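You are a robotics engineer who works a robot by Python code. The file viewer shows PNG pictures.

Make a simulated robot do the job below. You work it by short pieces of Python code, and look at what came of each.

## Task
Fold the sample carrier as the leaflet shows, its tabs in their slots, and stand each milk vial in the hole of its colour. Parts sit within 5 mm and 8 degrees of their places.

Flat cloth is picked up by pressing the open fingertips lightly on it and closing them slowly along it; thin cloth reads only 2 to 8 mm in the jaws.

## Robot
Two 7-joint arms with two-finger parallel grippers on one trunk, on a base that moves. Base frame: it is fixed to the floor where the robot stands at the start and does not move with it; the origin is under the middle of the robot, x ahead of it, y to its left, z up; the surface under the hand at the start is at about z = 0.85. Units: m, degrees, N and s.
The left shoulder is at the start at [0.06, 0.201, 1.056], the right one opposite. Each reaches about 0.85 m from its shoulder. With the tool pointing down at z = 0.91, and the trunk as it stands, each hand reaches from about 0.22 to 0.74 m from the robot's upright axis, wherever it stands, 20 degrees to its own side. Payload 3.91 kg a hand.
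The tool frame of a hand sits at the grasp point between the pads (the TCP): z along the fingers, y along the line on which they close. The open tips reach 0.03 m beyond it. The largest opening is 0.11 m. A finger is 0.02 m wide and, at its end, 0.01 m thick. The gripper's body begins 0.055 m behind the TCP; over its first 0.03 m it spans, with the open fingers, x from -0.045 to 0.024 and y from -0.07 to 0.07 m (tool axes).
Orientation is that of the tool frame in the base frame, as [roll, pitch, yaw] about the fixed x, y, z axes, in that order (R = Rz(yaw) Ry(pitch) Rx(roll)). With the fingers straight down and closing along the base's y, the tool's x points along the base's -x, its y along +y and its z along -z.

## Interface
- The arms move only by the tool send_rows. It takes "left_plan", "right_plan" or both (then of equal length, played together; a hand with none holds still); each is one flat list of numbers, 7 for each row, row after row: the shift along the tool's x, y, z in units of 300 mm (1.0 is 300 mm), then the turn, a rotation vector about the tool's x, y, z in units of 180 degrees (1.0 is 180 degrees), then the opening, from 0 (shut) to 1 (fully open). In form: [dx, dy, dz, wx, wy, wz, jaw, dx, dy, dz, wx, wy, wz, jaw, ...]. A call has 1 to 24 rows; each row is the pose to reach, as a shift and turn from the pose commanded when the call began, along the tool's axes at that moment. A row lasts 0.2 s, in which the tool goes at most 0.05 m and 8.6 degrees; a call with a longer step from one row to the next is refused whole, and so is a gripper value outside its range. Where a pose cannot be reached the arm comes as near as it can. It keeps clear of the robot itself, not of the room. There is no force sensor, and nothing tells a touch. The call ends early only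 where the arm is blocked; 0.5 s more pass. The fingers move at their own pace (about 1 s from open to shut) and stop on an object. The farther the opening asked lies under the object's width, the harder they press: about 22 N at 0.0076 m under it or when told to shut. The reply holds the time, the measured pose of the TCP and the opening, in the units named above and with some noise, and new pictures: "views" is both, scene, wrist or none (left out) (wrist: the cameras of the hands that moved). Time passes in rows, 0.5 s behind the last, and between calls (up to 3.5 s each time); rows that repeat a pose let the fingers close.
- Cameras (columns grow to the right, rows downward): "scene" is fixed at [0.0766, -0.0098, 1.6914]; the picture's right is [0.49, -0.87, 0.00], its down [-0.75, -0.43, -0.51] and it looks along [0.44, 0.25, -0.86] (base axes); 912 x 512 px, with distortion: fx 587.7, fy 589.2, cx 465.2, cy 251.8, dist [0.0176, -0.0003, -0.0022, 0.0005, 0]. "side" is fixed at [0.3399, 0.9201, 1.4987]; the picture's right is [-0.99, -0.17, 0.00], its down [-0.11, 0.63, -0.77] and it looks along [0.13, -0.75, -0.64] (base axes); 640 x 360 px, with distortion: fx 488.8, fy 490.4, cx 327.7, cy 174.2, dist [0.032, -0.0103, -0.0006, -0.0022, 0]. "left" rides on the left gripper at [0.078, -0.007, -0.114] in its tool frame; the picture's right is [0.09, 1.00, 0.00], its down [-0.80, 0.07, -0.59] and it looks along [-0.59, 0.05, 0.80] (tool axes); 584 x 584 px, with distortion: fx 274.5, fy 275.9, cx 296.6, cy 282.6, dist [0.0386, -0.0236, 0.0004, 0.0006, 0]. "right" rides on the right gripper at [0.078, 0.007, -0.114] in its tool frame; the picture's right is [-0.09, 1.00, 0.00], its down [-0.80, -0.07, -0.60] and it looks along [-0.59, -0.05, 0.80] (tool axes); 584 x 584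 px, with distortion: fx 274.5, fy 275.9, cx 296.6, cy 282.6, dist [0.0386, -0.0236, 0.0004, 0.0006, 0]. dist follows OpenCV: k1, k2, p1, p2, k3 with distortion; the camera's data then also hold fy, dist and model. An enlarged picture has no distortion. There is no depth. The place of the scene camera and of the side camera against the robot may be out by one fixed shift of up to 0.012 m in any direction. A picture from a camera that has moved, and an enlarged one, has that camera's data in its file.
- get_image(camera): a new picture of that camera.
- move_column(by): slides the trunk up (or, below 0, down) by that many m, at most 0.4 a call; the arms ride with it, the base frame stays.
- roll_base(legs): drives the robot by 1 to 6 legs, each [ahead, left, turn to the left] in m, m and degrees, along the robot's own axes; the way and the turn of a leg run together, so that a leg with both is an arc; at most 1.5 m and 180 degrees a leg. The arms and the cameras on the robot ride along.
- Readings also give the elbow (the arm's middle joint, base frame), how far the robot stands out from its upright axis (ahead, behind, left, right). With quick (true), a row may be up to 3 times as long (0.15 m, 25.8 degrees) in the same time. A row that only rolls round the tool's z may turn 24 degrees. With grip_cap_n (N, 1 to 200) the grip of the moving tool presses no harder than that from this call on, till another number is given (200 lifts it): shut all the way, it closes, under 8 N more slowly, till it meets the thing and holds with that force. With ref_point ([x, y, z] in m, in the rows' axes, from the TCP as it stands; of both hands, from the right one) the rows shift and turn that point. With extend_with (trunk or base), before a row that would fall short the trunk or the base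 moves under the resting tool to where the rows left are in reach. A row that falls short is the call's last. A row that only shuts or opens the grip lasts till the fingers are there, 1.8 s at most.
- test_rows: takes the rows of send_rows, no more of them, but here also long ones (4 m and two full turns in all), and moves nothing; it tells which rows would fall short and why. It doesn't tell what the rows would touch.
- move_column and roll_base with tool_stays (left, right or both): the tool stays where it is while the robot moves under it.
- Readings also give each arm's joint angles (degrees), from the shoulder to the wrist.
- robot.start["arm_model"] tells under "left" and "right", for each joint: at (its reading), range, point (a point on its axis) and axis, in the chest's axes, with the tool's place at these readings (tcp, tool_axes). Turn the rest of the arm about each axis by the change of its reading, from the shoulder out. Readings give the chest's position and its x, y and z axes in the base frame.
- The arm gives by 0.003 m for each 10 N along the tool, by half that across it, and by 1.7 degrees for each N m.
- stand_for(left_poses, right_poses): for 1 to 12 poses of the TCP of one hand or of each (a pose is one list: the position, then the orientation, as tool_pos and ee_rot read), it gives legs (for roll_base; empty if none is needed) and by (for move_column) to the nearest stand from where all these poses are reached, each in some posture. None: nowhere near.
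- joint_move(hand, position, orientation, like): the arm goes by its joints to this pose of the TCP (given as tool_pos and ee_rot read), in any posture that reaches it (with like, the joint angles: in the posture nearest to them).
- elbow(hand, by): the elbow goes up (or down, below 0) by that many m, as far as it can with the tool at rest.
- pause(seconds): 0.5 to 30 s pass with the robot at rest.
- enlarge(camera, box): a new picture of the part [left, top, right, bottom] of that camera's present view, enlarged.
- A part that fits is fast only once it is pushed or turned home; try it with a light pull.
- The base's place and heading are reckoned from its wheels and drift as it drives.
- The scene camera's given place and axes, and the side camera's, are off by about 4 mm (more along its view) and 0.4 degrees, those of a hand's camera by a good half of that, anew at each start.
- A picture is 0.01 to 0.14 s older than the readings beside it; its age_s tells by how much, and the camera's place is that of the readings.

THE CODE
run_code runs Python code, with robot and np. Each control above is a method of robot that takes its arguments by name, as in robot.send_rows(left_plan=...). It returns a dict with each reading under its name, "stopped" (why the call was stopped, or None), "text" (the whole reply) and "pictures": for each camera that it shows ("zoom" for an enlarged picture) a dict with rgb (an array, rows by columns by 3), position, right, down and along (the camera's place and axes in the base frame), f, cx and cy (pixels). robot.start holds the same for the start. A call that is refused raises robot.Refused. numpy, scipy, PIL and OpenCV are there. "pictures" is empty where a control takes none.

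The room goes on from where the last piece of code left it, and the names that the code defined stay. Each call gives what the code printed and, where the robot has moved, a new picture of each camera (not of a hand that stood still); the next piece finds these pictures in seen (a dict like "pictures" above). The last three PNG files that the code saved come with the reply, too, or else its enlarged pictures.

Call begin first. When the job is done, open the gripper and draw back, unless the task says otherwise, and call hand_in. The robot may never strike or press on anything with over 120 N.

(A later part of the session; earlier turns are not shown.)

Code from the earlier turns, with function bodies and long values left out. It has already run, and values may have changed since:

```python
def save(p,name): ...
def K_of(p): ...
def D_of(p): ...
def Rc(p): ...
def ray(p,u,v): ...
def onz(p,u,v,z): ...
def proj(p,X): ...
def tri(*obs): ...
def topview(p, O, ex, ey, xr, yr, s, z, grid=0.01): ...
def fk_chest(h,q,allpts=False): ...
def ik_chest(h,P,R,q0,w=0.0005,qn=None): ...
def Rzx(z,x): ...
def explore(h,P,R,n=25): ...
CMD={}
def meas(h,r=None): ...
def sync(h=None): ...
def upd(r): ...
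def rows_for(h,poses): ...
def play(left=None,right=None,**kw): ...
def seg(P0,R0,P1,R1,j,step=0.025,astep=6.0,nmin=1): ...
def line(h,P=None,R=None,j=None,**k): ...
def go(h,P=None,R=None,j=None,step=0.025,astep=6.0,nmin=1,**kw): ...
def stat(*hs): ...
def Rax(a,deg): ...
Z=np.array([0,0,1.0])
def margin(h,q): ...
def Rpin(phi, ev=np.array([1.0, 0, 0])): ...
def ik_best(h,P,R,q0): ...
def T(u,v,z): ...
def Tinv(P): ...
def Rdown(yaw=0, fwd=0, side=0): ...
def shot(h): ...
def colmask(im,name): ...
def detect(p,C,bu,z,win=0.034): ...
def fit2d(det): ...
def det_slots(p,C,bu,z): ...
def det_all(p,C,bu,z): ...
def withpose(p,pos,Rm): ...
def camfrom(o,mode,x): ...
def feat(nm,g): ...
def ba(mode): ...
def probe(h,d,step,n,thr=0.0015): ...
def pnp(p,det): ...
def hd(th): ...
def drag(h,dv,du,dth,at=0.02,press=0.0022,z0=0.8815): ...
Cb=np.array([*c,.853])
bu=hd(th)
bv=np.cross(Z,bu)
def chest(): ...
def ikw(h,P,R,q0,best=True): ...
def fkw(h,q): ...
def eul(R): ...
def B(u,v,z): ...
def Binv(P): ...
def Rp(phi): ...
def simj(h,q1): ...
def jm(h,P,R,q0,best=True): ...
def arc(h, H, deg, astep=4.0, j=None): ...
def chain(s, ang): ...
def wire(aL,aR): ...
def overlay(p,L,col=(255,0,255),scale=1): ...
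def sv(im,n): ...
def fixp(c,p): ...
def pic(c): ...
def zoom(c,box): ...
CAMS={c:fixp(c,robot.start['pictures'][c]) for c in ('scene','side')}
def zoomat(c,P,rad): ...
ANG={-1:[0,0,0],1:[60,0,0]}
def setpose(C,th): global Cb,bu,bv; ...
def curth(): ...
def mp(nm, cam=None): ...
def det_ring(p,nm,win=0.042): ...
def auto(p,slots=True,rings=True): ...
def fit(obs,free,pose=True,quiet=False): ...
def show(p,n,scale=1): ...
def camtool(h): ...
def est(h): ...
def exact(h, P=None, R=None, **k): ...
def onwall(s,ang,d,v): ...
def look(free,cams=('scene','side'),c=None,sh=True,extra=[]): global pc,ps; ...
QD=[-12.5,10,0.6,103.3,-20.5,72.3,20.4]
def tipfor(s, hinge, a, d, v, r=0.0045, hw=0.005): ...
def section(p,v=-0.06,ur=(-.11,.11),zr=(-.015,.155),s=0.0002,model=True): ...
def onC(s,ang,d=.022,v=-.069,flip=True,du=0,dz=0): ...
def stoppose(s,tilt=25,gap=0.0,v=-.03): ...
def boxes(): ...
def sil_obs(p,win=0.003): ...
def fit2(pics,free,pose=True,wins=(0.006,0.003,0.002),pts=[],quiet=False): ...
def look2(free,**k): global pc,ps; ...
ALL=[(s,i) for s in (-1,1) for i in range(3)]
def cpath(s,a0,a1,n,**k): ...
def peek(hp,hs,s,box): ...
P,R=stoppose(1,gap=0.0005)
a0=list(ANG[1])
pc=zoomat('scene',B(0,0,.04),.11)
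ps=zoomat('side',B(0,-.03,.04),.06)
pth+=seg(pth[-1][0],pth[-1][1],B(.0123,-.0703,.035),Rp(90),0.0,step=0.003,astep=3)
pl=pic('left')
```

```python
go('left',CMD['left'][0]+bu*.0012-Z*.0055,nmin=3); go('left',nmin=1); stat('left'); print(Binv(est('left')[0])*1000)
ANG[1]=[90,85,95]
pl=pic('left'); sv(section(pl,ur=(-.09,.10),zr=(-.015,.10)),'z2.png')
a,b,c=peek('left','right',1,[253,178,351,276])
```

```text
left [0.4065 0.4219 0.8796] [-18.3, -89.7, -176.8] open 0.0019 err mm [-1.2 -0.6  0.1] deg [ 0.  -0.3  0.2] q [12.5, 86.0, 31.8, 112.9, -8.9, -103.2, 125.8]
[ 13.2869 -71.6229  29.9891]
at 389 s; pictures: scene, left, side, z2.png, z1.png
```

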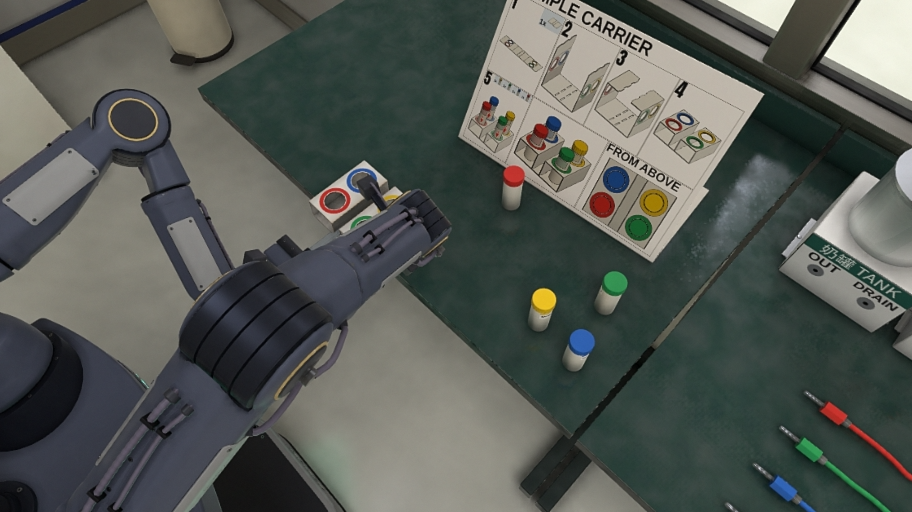

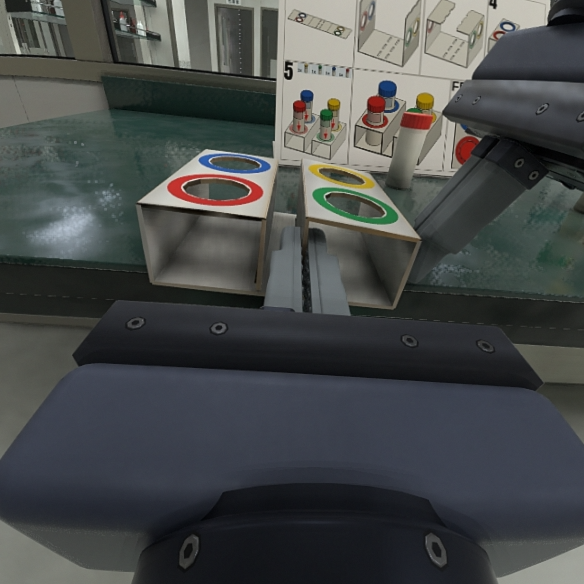

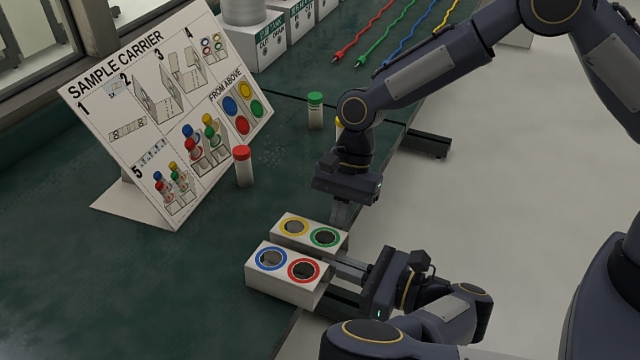

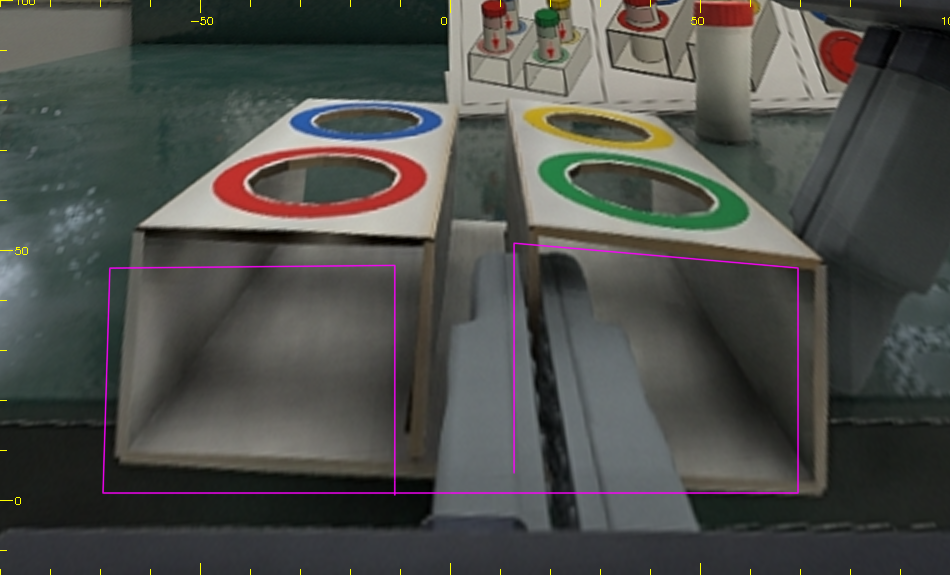

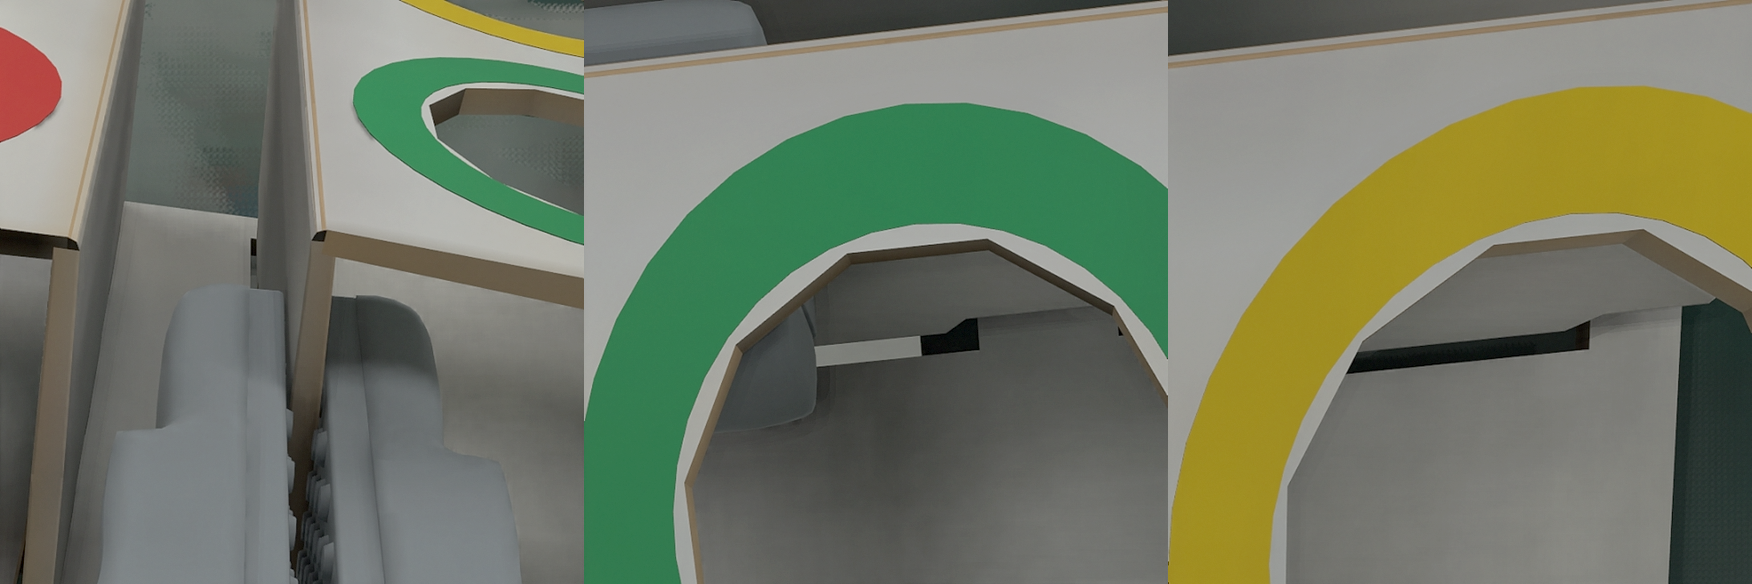

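```python
go('left',CMD['left'][0]-Z*.003,nmin=3); go('left',nmin=1); stat('left'); print(Binv(est('left')[0])*1000)
ANG[1]=[90,88,92]
pl=pic('left'); sv(section(pl,ur=(-.09,.10),zr=(-.015,.10)),'z2.png')
a,b,c=peek('left','right',1,[253,178,351,276])
```

```text
left [0.4081 0.4216 0.8768] [22.4, -89.6, 142.2] open 0.0019 err mm [ 0.4 -0.9  0.3] deg [-0.2 -0.3 -0.1] q [12.6, 86.4, 31.4, 112.5, -9.4, -103.2, 126.3]
[ 13.2536 -70.7238  26.6326]
at 390 s; pictures: scene, left, side, z2.png, z1.png
```

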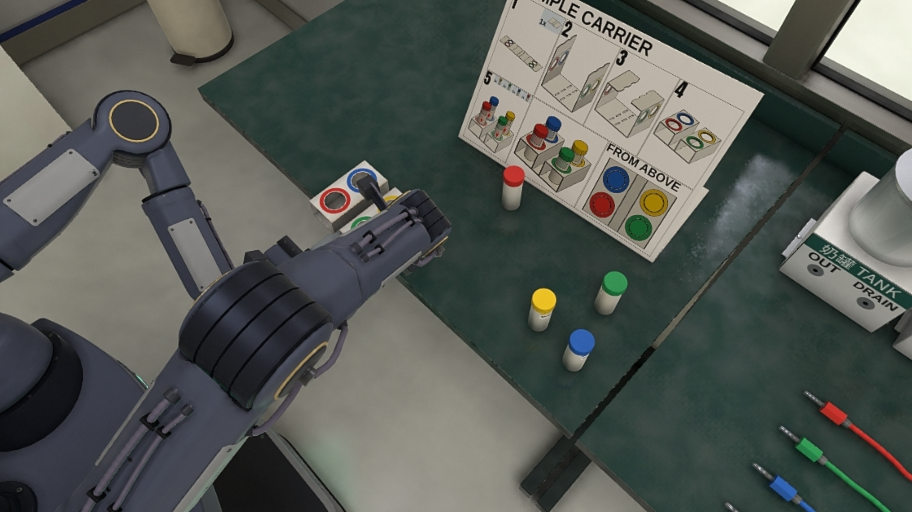

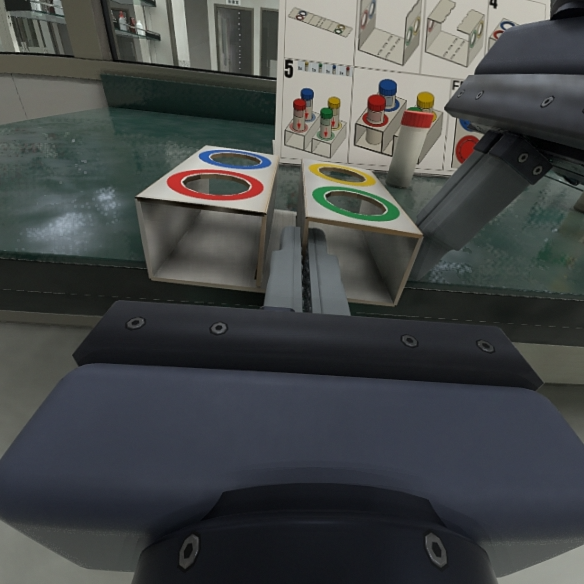

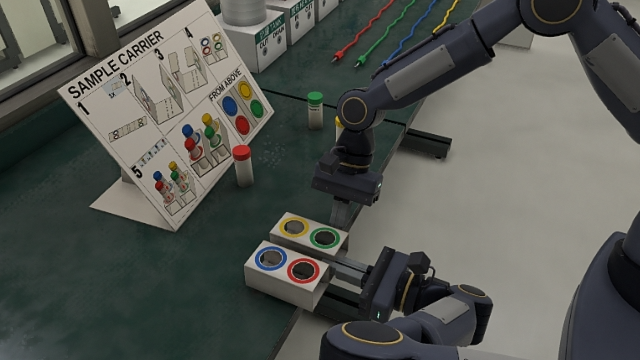

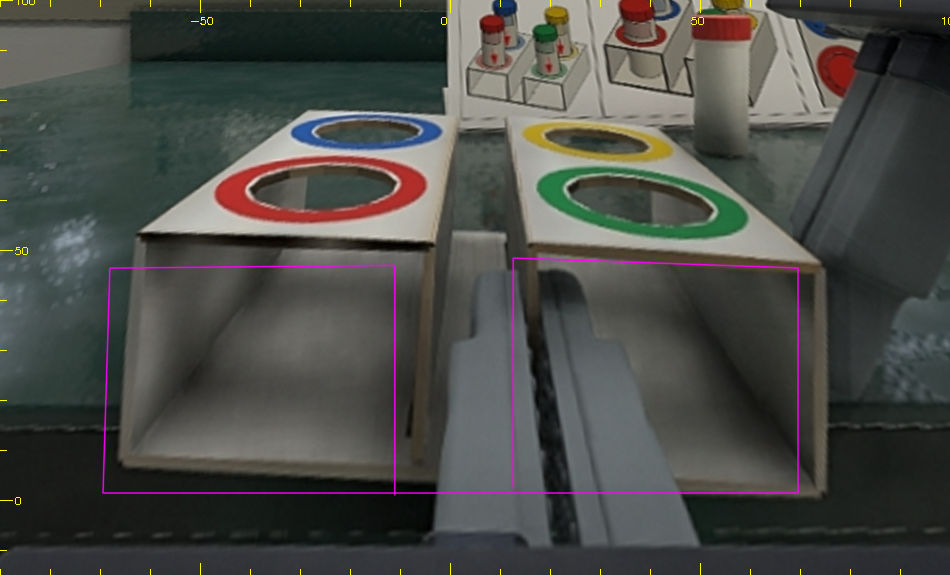

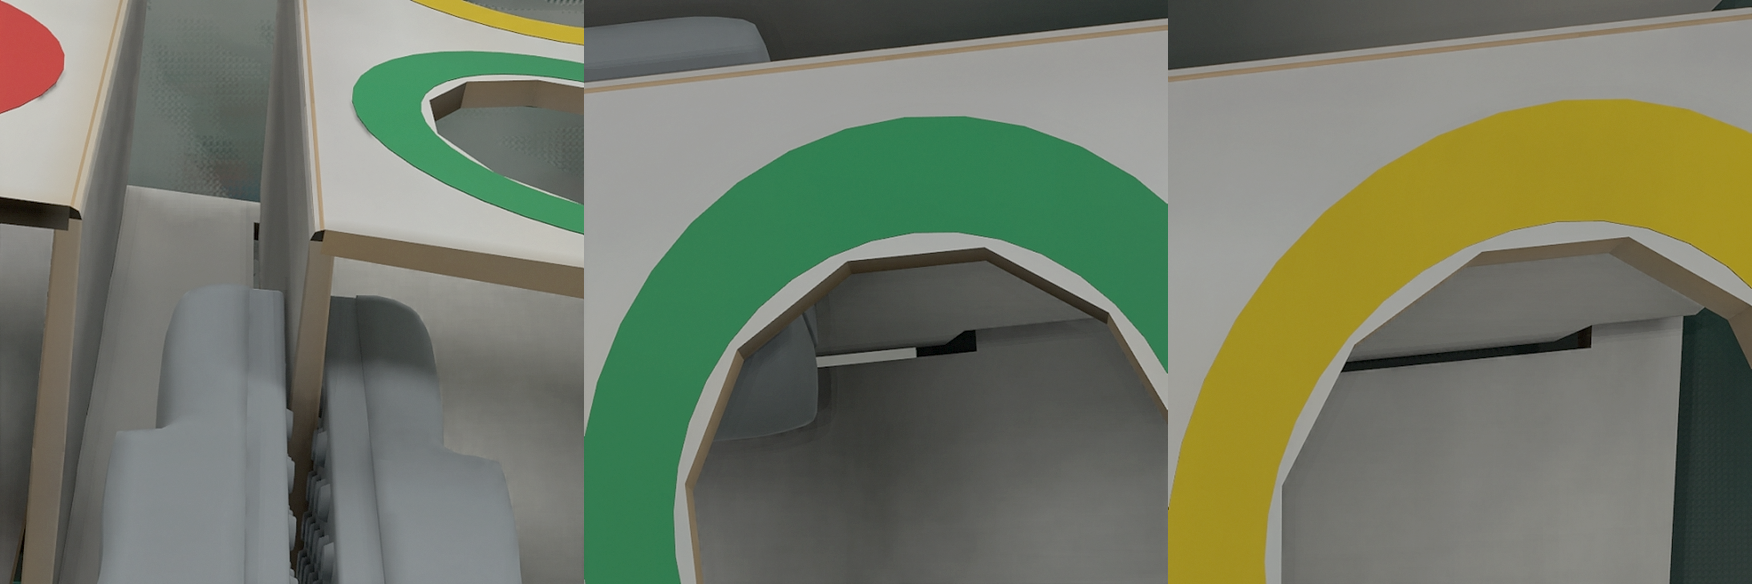

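```python
go('left',CMD['left'][0]-Z*.0035,nmin=3); go('left',nmin=1); stat('left'); print(Binv(est('left')[0])*1000)
ANG[1]=[90,90,90]
pl=pic('left'); sv(section(pl,ur=(-.09,.10),zr=(-.015,.10)),'z2.png')
a,b,c=peek('left','right',1,[253,178,351,276])
```

```text
left [0.4073 0.424  0.8739] [37.2, -88.8, 127.8] open 0.0024 err mm [-0.4  1.5  0.9] deg [-1.  -0.7  0.3] q [12.7, 87.0, 31.1, 112.0, -10.3, -103.6, 126.9]
[ 12.3129 -70.4894  24.0128]
at 391 s; pictures: scene, left, side, z2.png, z1.png
```

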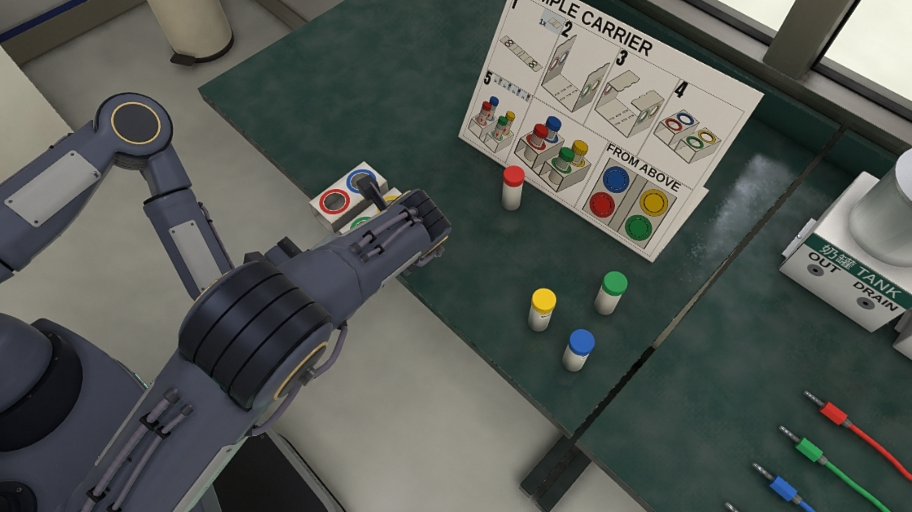

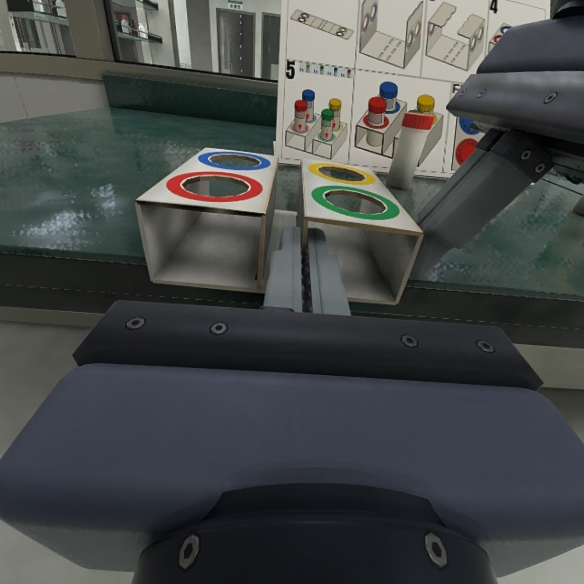

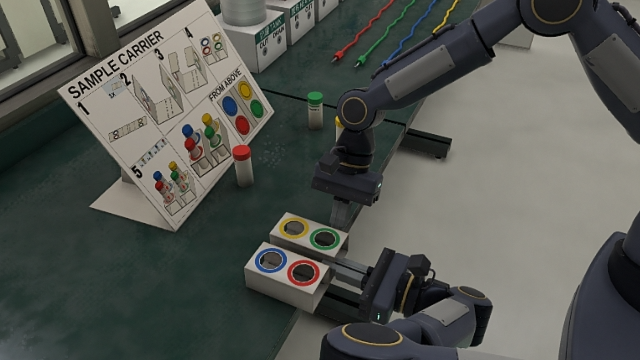

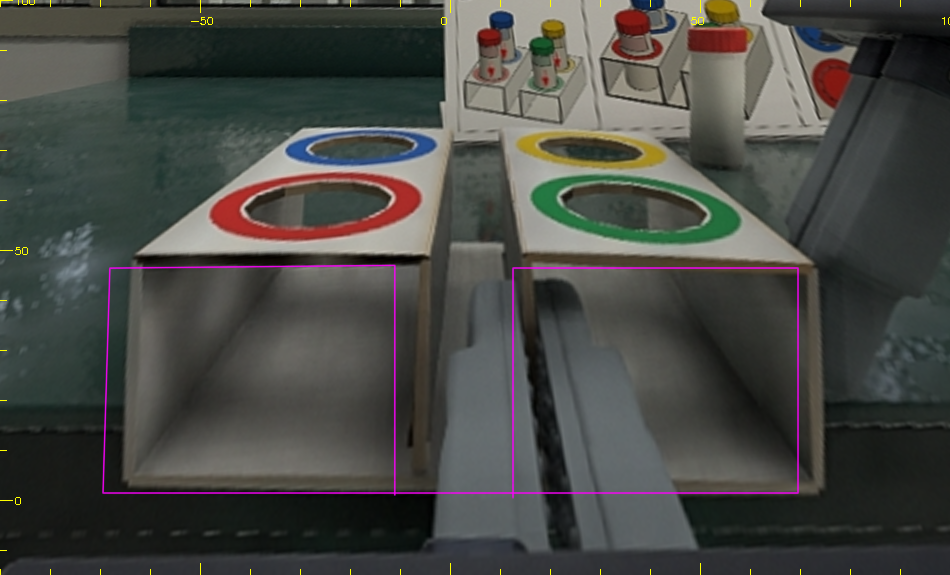

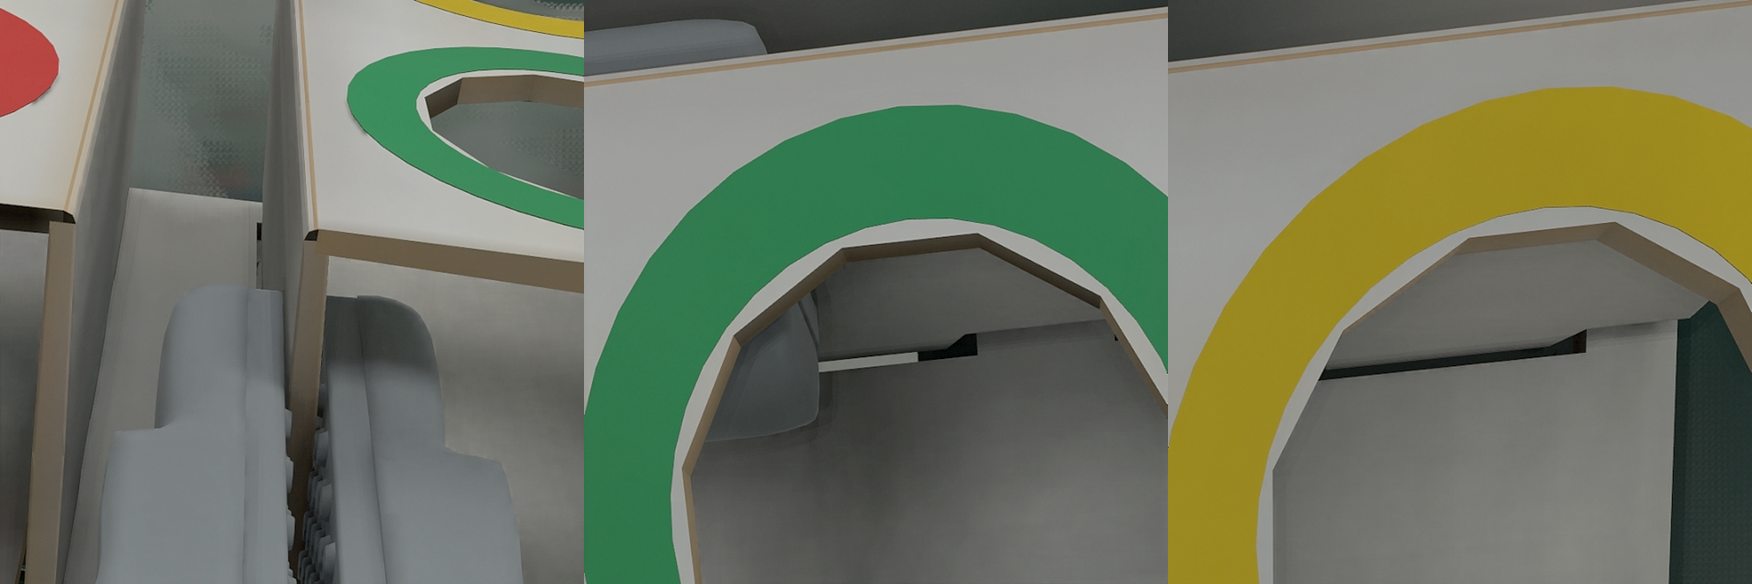

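```python
go('left',j=0.07); go('left',nmin=2)
go('right',CMD['right'][0]+bu*.006,step=0.002)
go('left',j=0.12); go('left',nmin=3); stat('left')
pl=pic('left'); sv(section(pl,ur=(-.09,.10),zr=(-.015,.10)),'z2.png')
a,b,c=peek('left','right',1,[253,178,351,276])
```

```text
left [0.4069 0.4214 0.8734] [10.0, -89.8, 155.0] open 0.0135 err mm [-0.8 -1.1  0.4] deg [-0.1 -0.2  0.3] q [12.5, 87.2, 31.3, 112.0, -9.4, -103.4, 126.1]
at 396 s; pictures: scene, right, left, side, z2.png, z1.png
```

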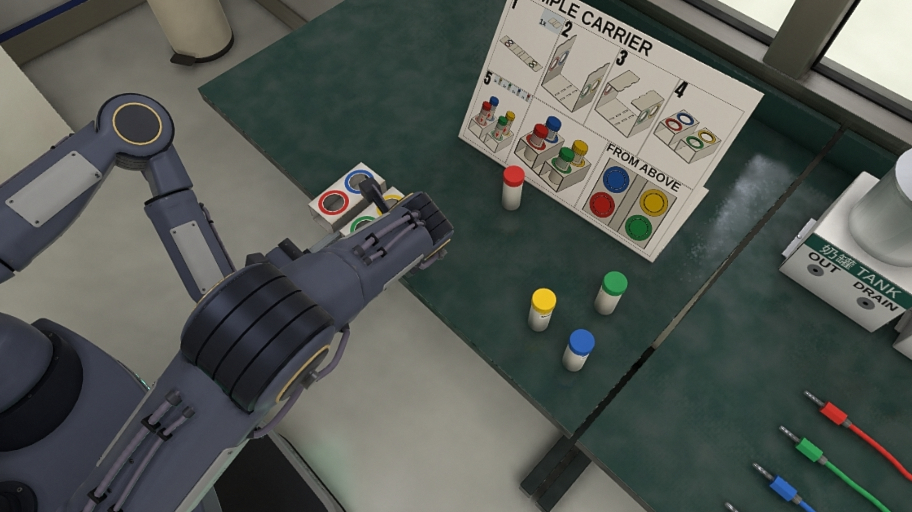

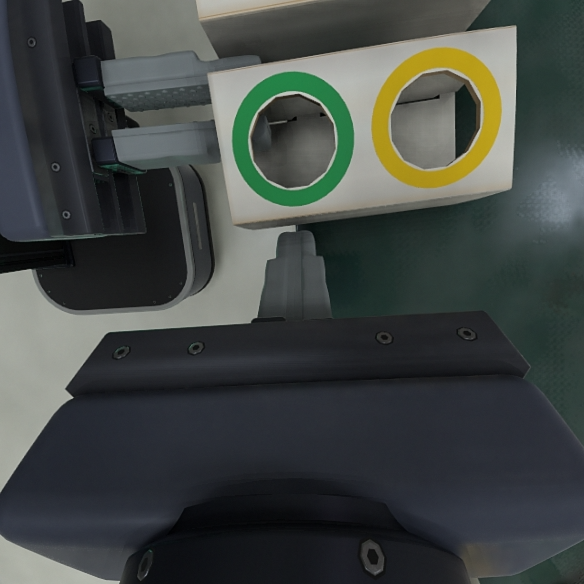

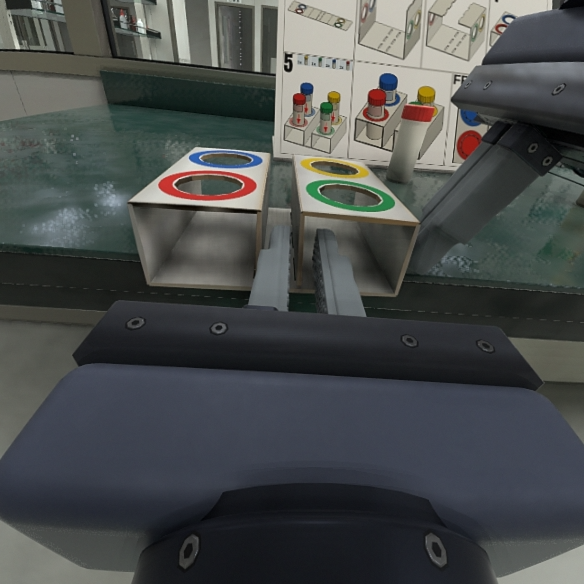

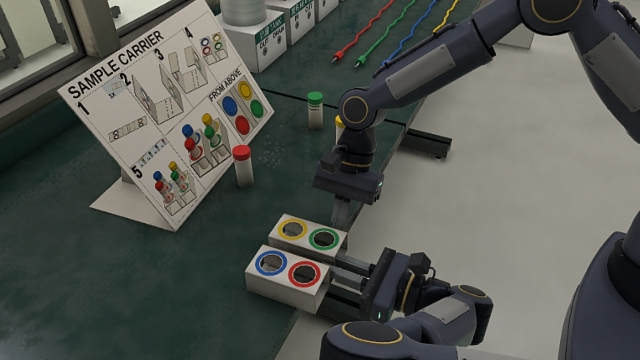

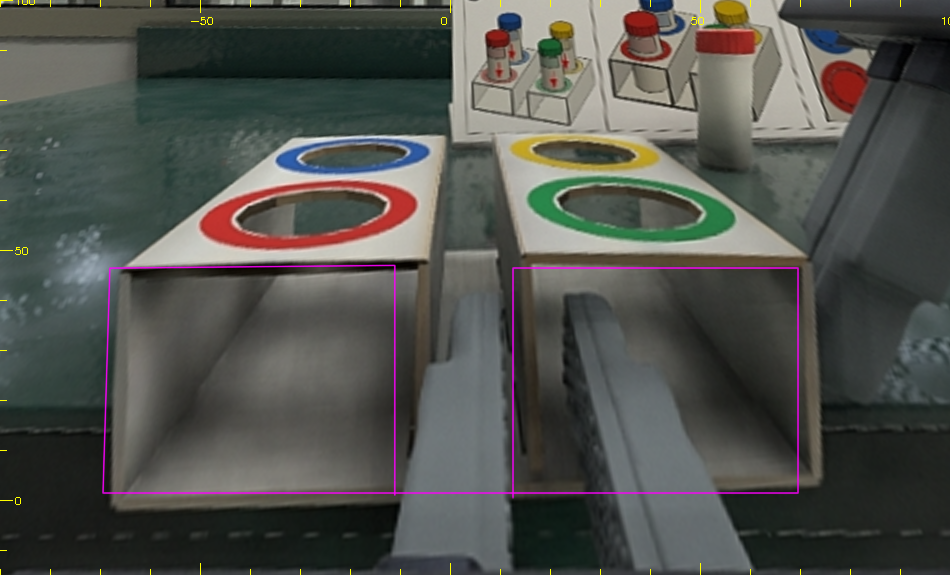

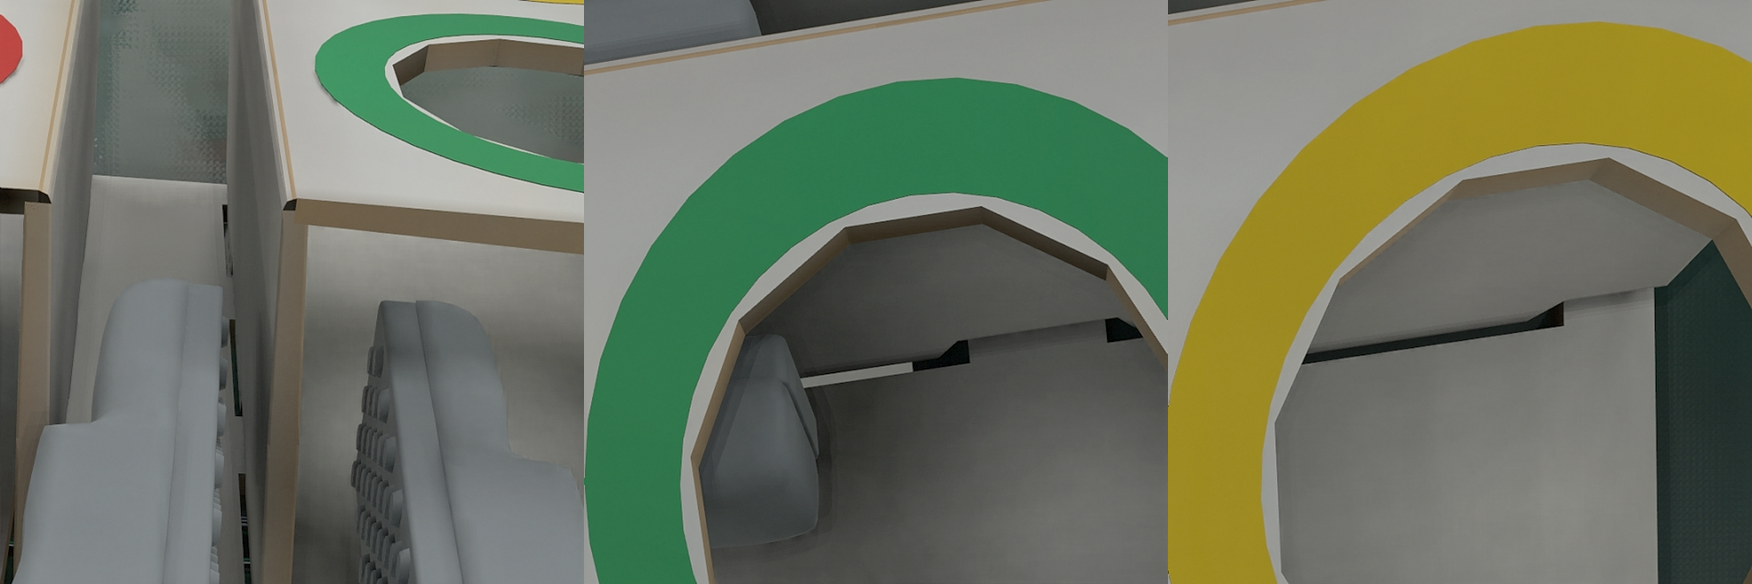

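```python
go('right',CMD['right'][0]+bu*.03+Z*.03,step=0.01); go('right',T(0.20,-0.02,0.22),Rax(Z,-90)@Rdown()); go('right',T(0.33,-0.14,0.22),Rdown())
setpose(Cb,curth()+np.radians(1.8)); ANG[1]=[92,88,90]
pc=zoomat('scene',B(0,0,.03),.09); ps=zoomat('side',B(0,0,.03),.10)
fit(auto(pc,slots=False)+auto(ps,slots=False),[]); fit2([pc,ps],ALL); show(pc,'z2.png'); show(ps,'z3.png',1.5)
print(Binv(est('left')[0])*1000)
```

```text
pose [-68.2  36.1] 2.71 ANG {-1: [91.7, 87.7, 90.5], 1: [92, 88, 90]}
res [('red', 0.7), ('blue', 0.7), ('green', 0.6), ('yellow', 0.5), ('red', 0.1), ('blue', 0.4), ('green', 0.3), ('yellow', 0.2)]
pose [-67.7  36.1] 2.59 ANG {-1: [91.9, 88.6, 90.1], 1: [93.4, 86.1, 94.2]} n 161 ['red', 'blue', 'green', 'yellow', 'red', 'blue', 'green', 'yellow'] med res 0.17
[ 11.331  -70.7882  22.0262]
at 403 s; pictures: scene, right, left, side, z2.png, z3.png
```

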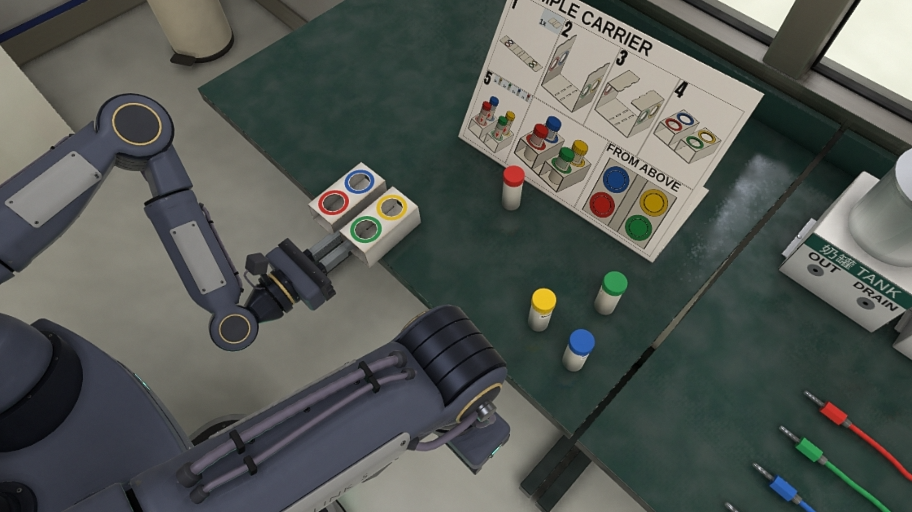

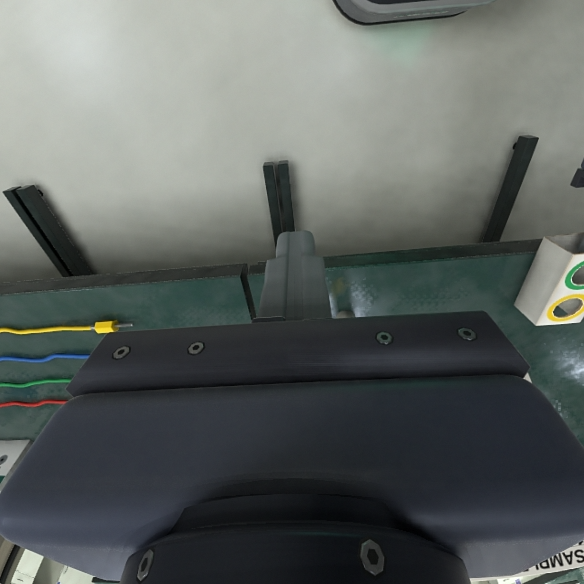

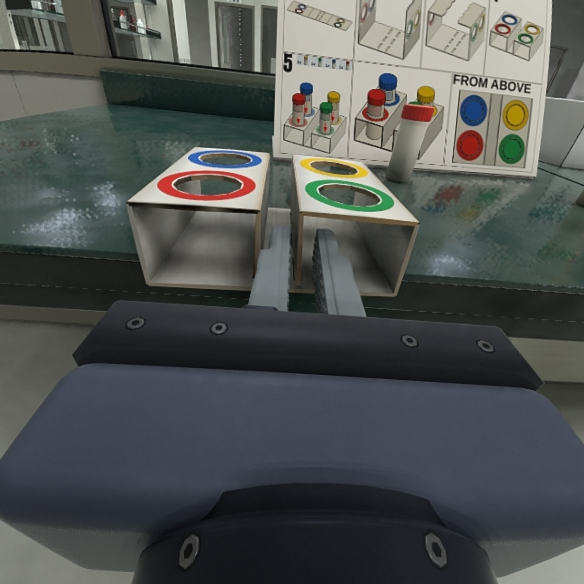

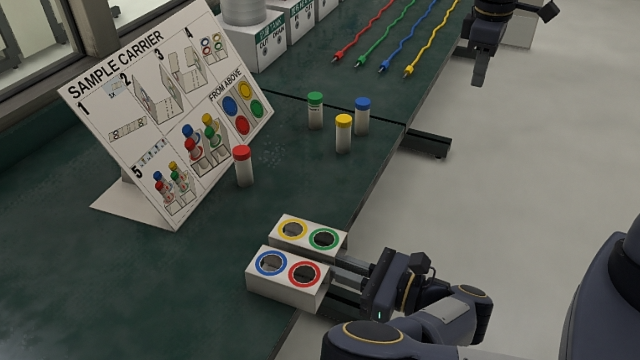

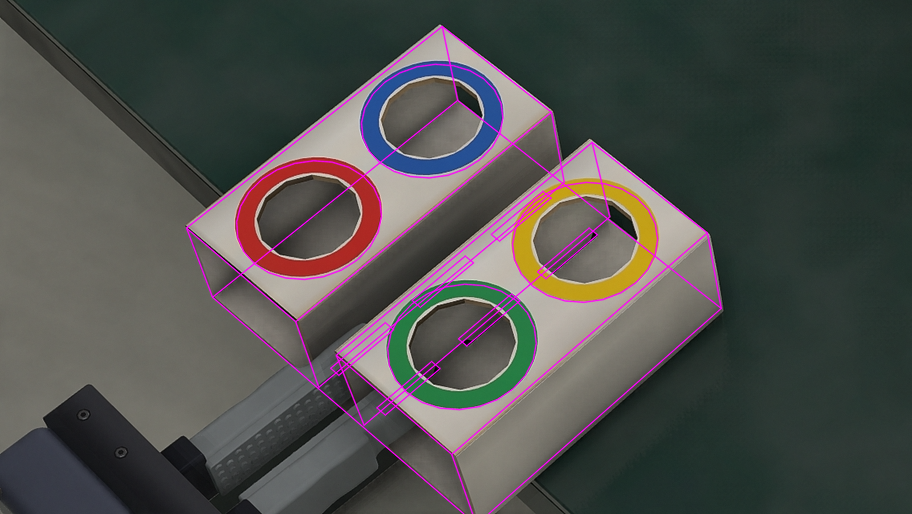

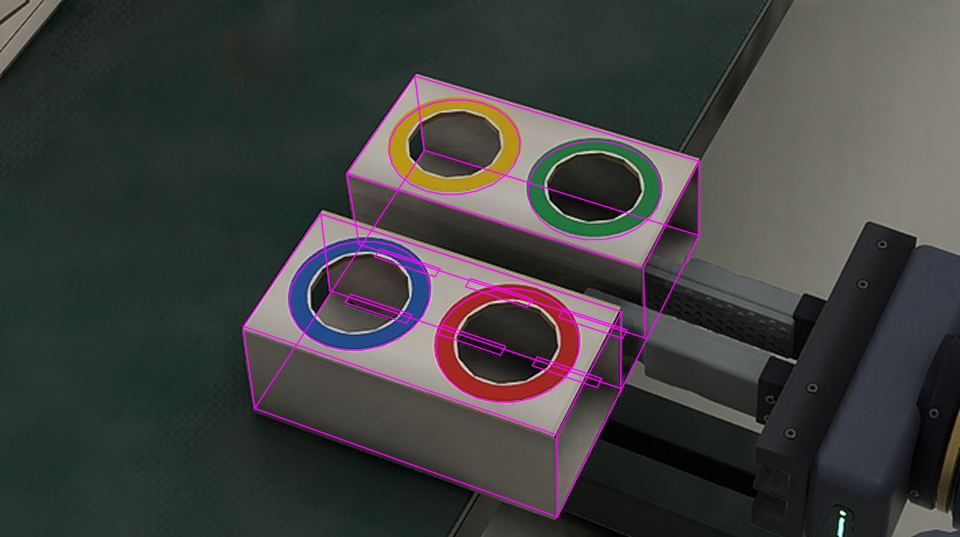

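```python
P,R=onC(1,ANG[1],v=-.070,d=.022); print(Binv(P)*1000)
go('left',P+(CMD['left'][0]-est('left')[0])*0.5,R,step=0.002,astep=1.5); go('left',j=0.0); go('left',nmin=1); stat('left')
go('left',CMD['left'][0]+Z*.004,nmin=3); go('left',nmin=2)
pl=pic('left'); sv(section(pl,ur=(-.09,.10),zr=(-.015,.10)),'z1.png')
C1=T(-0.03,0.102,0.003); Rr=Rax(Z,-105.25-np.degrees(curth())); P,R=CMD['left']
P1=C1+Rr@(P-Cb); print(Tinv(P1),robot.test_rows(left_plan=rows_for('left',[(P1,Rr@R,0)]))['text'])
go('left',P1,Rr@R,step=0.006); setpose(C1,np.radians(-105.25)); stat('left')
go('left',CMD['left'][0]-Z*.004,nmin=3); go('left',j=0.11); go('left',nmin=2); stat('left')
go('left',CMD['left'][0]-bv*.05,step=0.008)
pl=pic('left'); sv(section(pl,ur=(-.09,.10),zr=(-.015,.10)),'z2.png')
pc=zoomat('scene',B(0,0,.03),.09); ps=zoomat('side',B(0,0,.03),.10)
fit(auto(pc,slots=False)+auto(ps,slots=False),[]); fit2([pc,ps],ALL); show(pc,'z3.png')
```

```text
[ 11.2615 -70.      25.0097]
left [0.4061 0.4204 0.8767] [85.4, -86.7, 82.3] open 0.0016 err mm [-1.8 -1.5  1.2] deg [ 0.3 -0.3  0.4] q [12.7, 88.5, 33.7, 111.2, -8.5, -105.5, 127.3]
[-0.0194  0.0325  0.0295] every row is in reach
left [0.4615 0.3683 0.8786] [85.8, -86.4, 78.9] open 0.0016 err mm [-0.3 -3.1 -0.9] deg [ 0.  -0.3 -0. ] q [9.2, 88.9, 35.7, 97.5, -7.0, -91.6, 127.4]
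left [0.4604 0.3684 0.8745] [88.0, -86.5, 77.0] open 0.0118 err mm [-1.4 -3.  -1. ] deg [ 0.2 -0.2  0.3] q [9.3, 89.2, 35.6, 97.4, -7.2, -91.8, 127.6]
pose [-28.6 101.7] -0.17 ANG {-1: [91.9, 88.6, 90.1], 1: [93.4, 86.1, 94.2]}
res [('red', 0.2), ('blue', 0.1), ('green', 0.1), ('yellow', 0.1), ('red', 0.2), ('blue', 0.2), ('green', 0.2), ('yellow', 0.3)]
pose [-28.4 102. ] -0.13 ANG {-1: [91.9, 88.9, 90.4], 1: [93.9, 86.4, 96.2]} n 192 ['red', 'blue', 'green', 'yellow', 'red', 'blue', 'green', 'yellow'] med res 0.18
at 414 s; pictures: scene, left, side, z1.png, z2.png, z3.png
```

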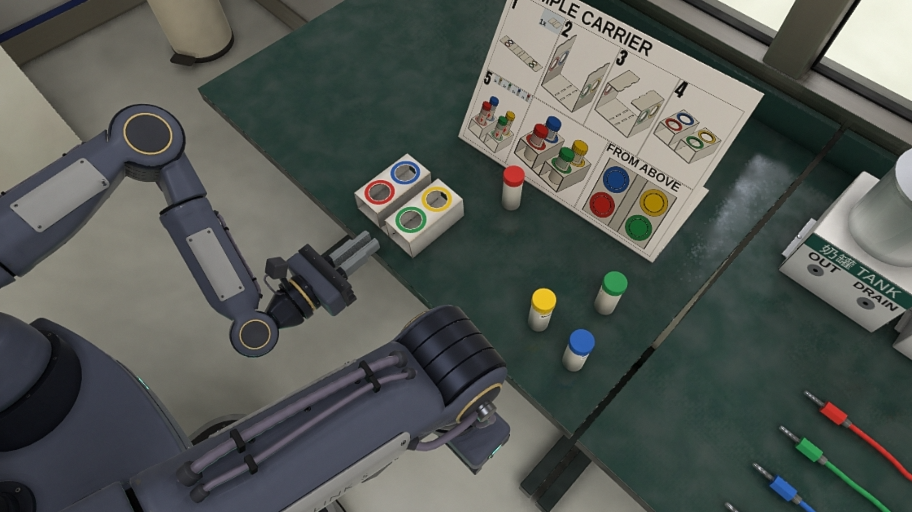

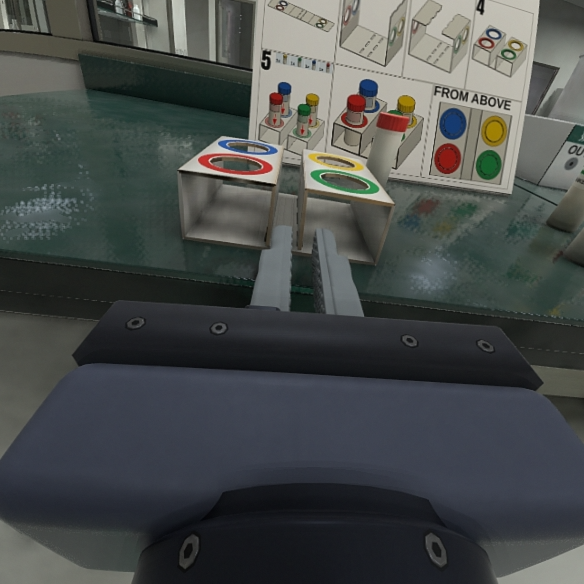

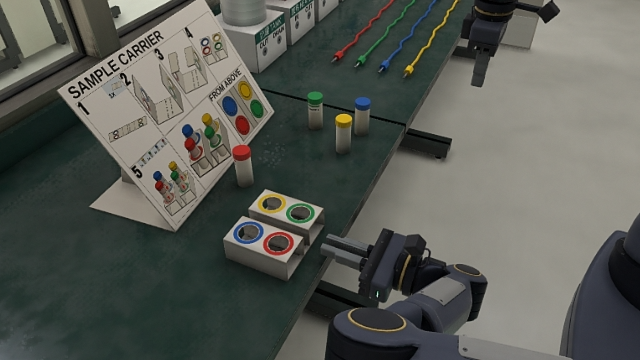

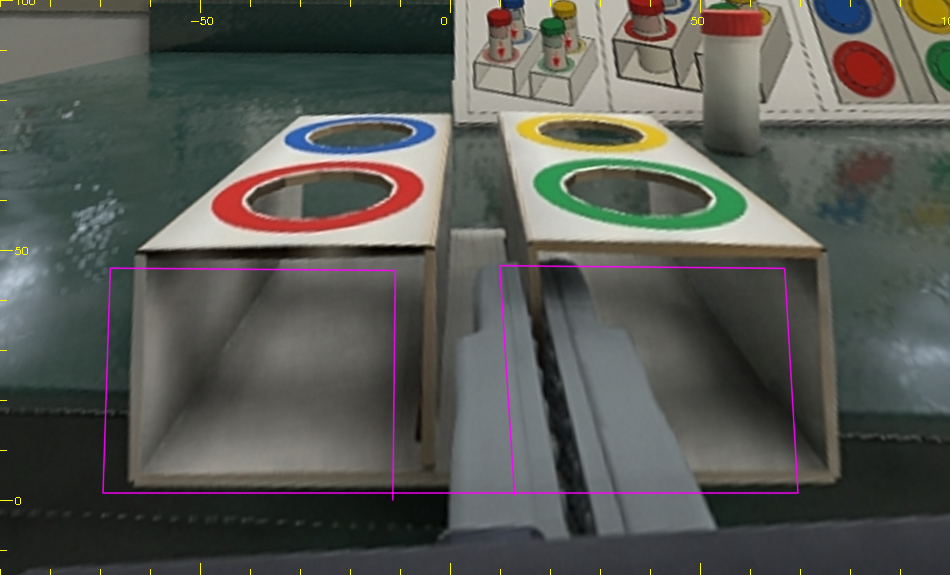

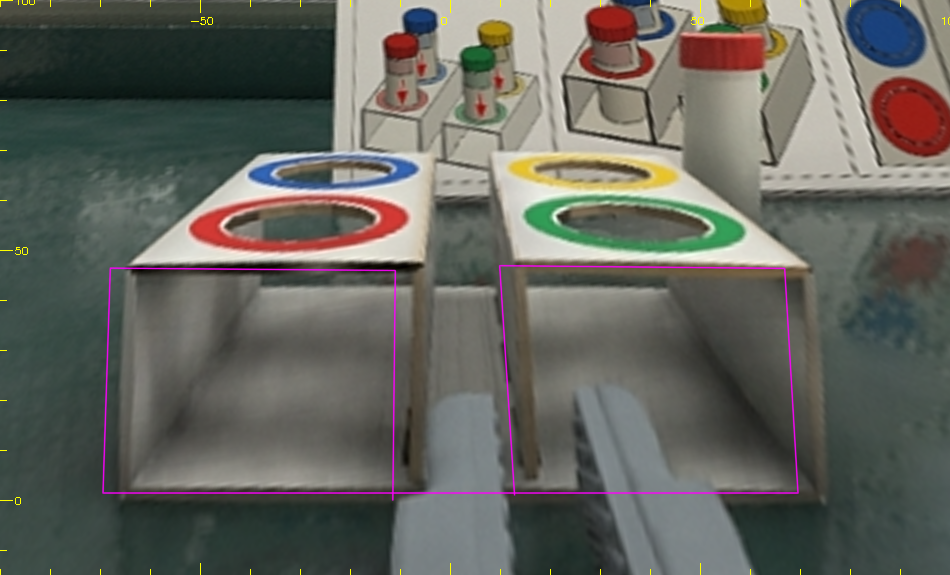

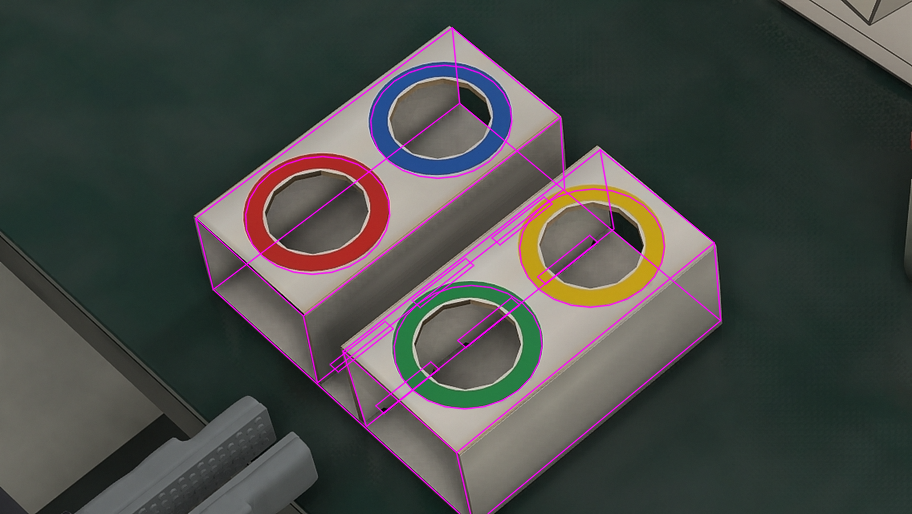

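```python
ANG[1]=[93.7,86.3,93.7]
go('left',T(-.06,-.085,.06),Rp(80),j=0.0); go('left',T(-.20,-.10,.11),Rp(40)); go('left',T(-.28,-.103,.15),Rp(0)); stat('left')
jm('left',T(-0.29,-0.16,0.22),Rdown(),QD,False)
go('right',T(0.30,-0.20,0.22),Rdown(),j=0.5)
for uv in ((307,270),(315,282),(521,487),(543,511)): print(Tinv(onz(CAMS['scene'],*uv,0.04)))
zv=zoom('scene',[480,150,720,390]); zw=zoom('side',[220,70,400,200]); save(zv,'z1.png'); save(zw,'z2.png')
```

```text
left [0.3979 0.6553 0.9987] [-90.0, -0.1, -105.4] open 0.0001 err mm [-1.8 -3.1 -1.3] deg [-0.1  0.  -0. ] q [12.1, 37.6, -9.6, 143.1, -19.6, -92.4, 75.5]
wanted [ -5.   8.  -4. 103. -21.  70.   9.]
left [0.3465 0.6831 1.0696] [179.9, 0.1, 164.6] open 0.0001 err mm [-0.8  0.  -0.4] deg [ 0.1 -0.1 -0.1] q [-3.0, 8.0, -1.5, 103.2, -21.2, 70.3, 9.0]
[-0.5498  0.0431 -0.81  ]
[-0.4974  0.0345 -0.81  ]
[ 0.3731  0.0429 -0.81  ]
[ 0.4524  0.0399 -0.81  ]
at 424 s; pictures: scene, right, left, side, z1.png, z2.png
```

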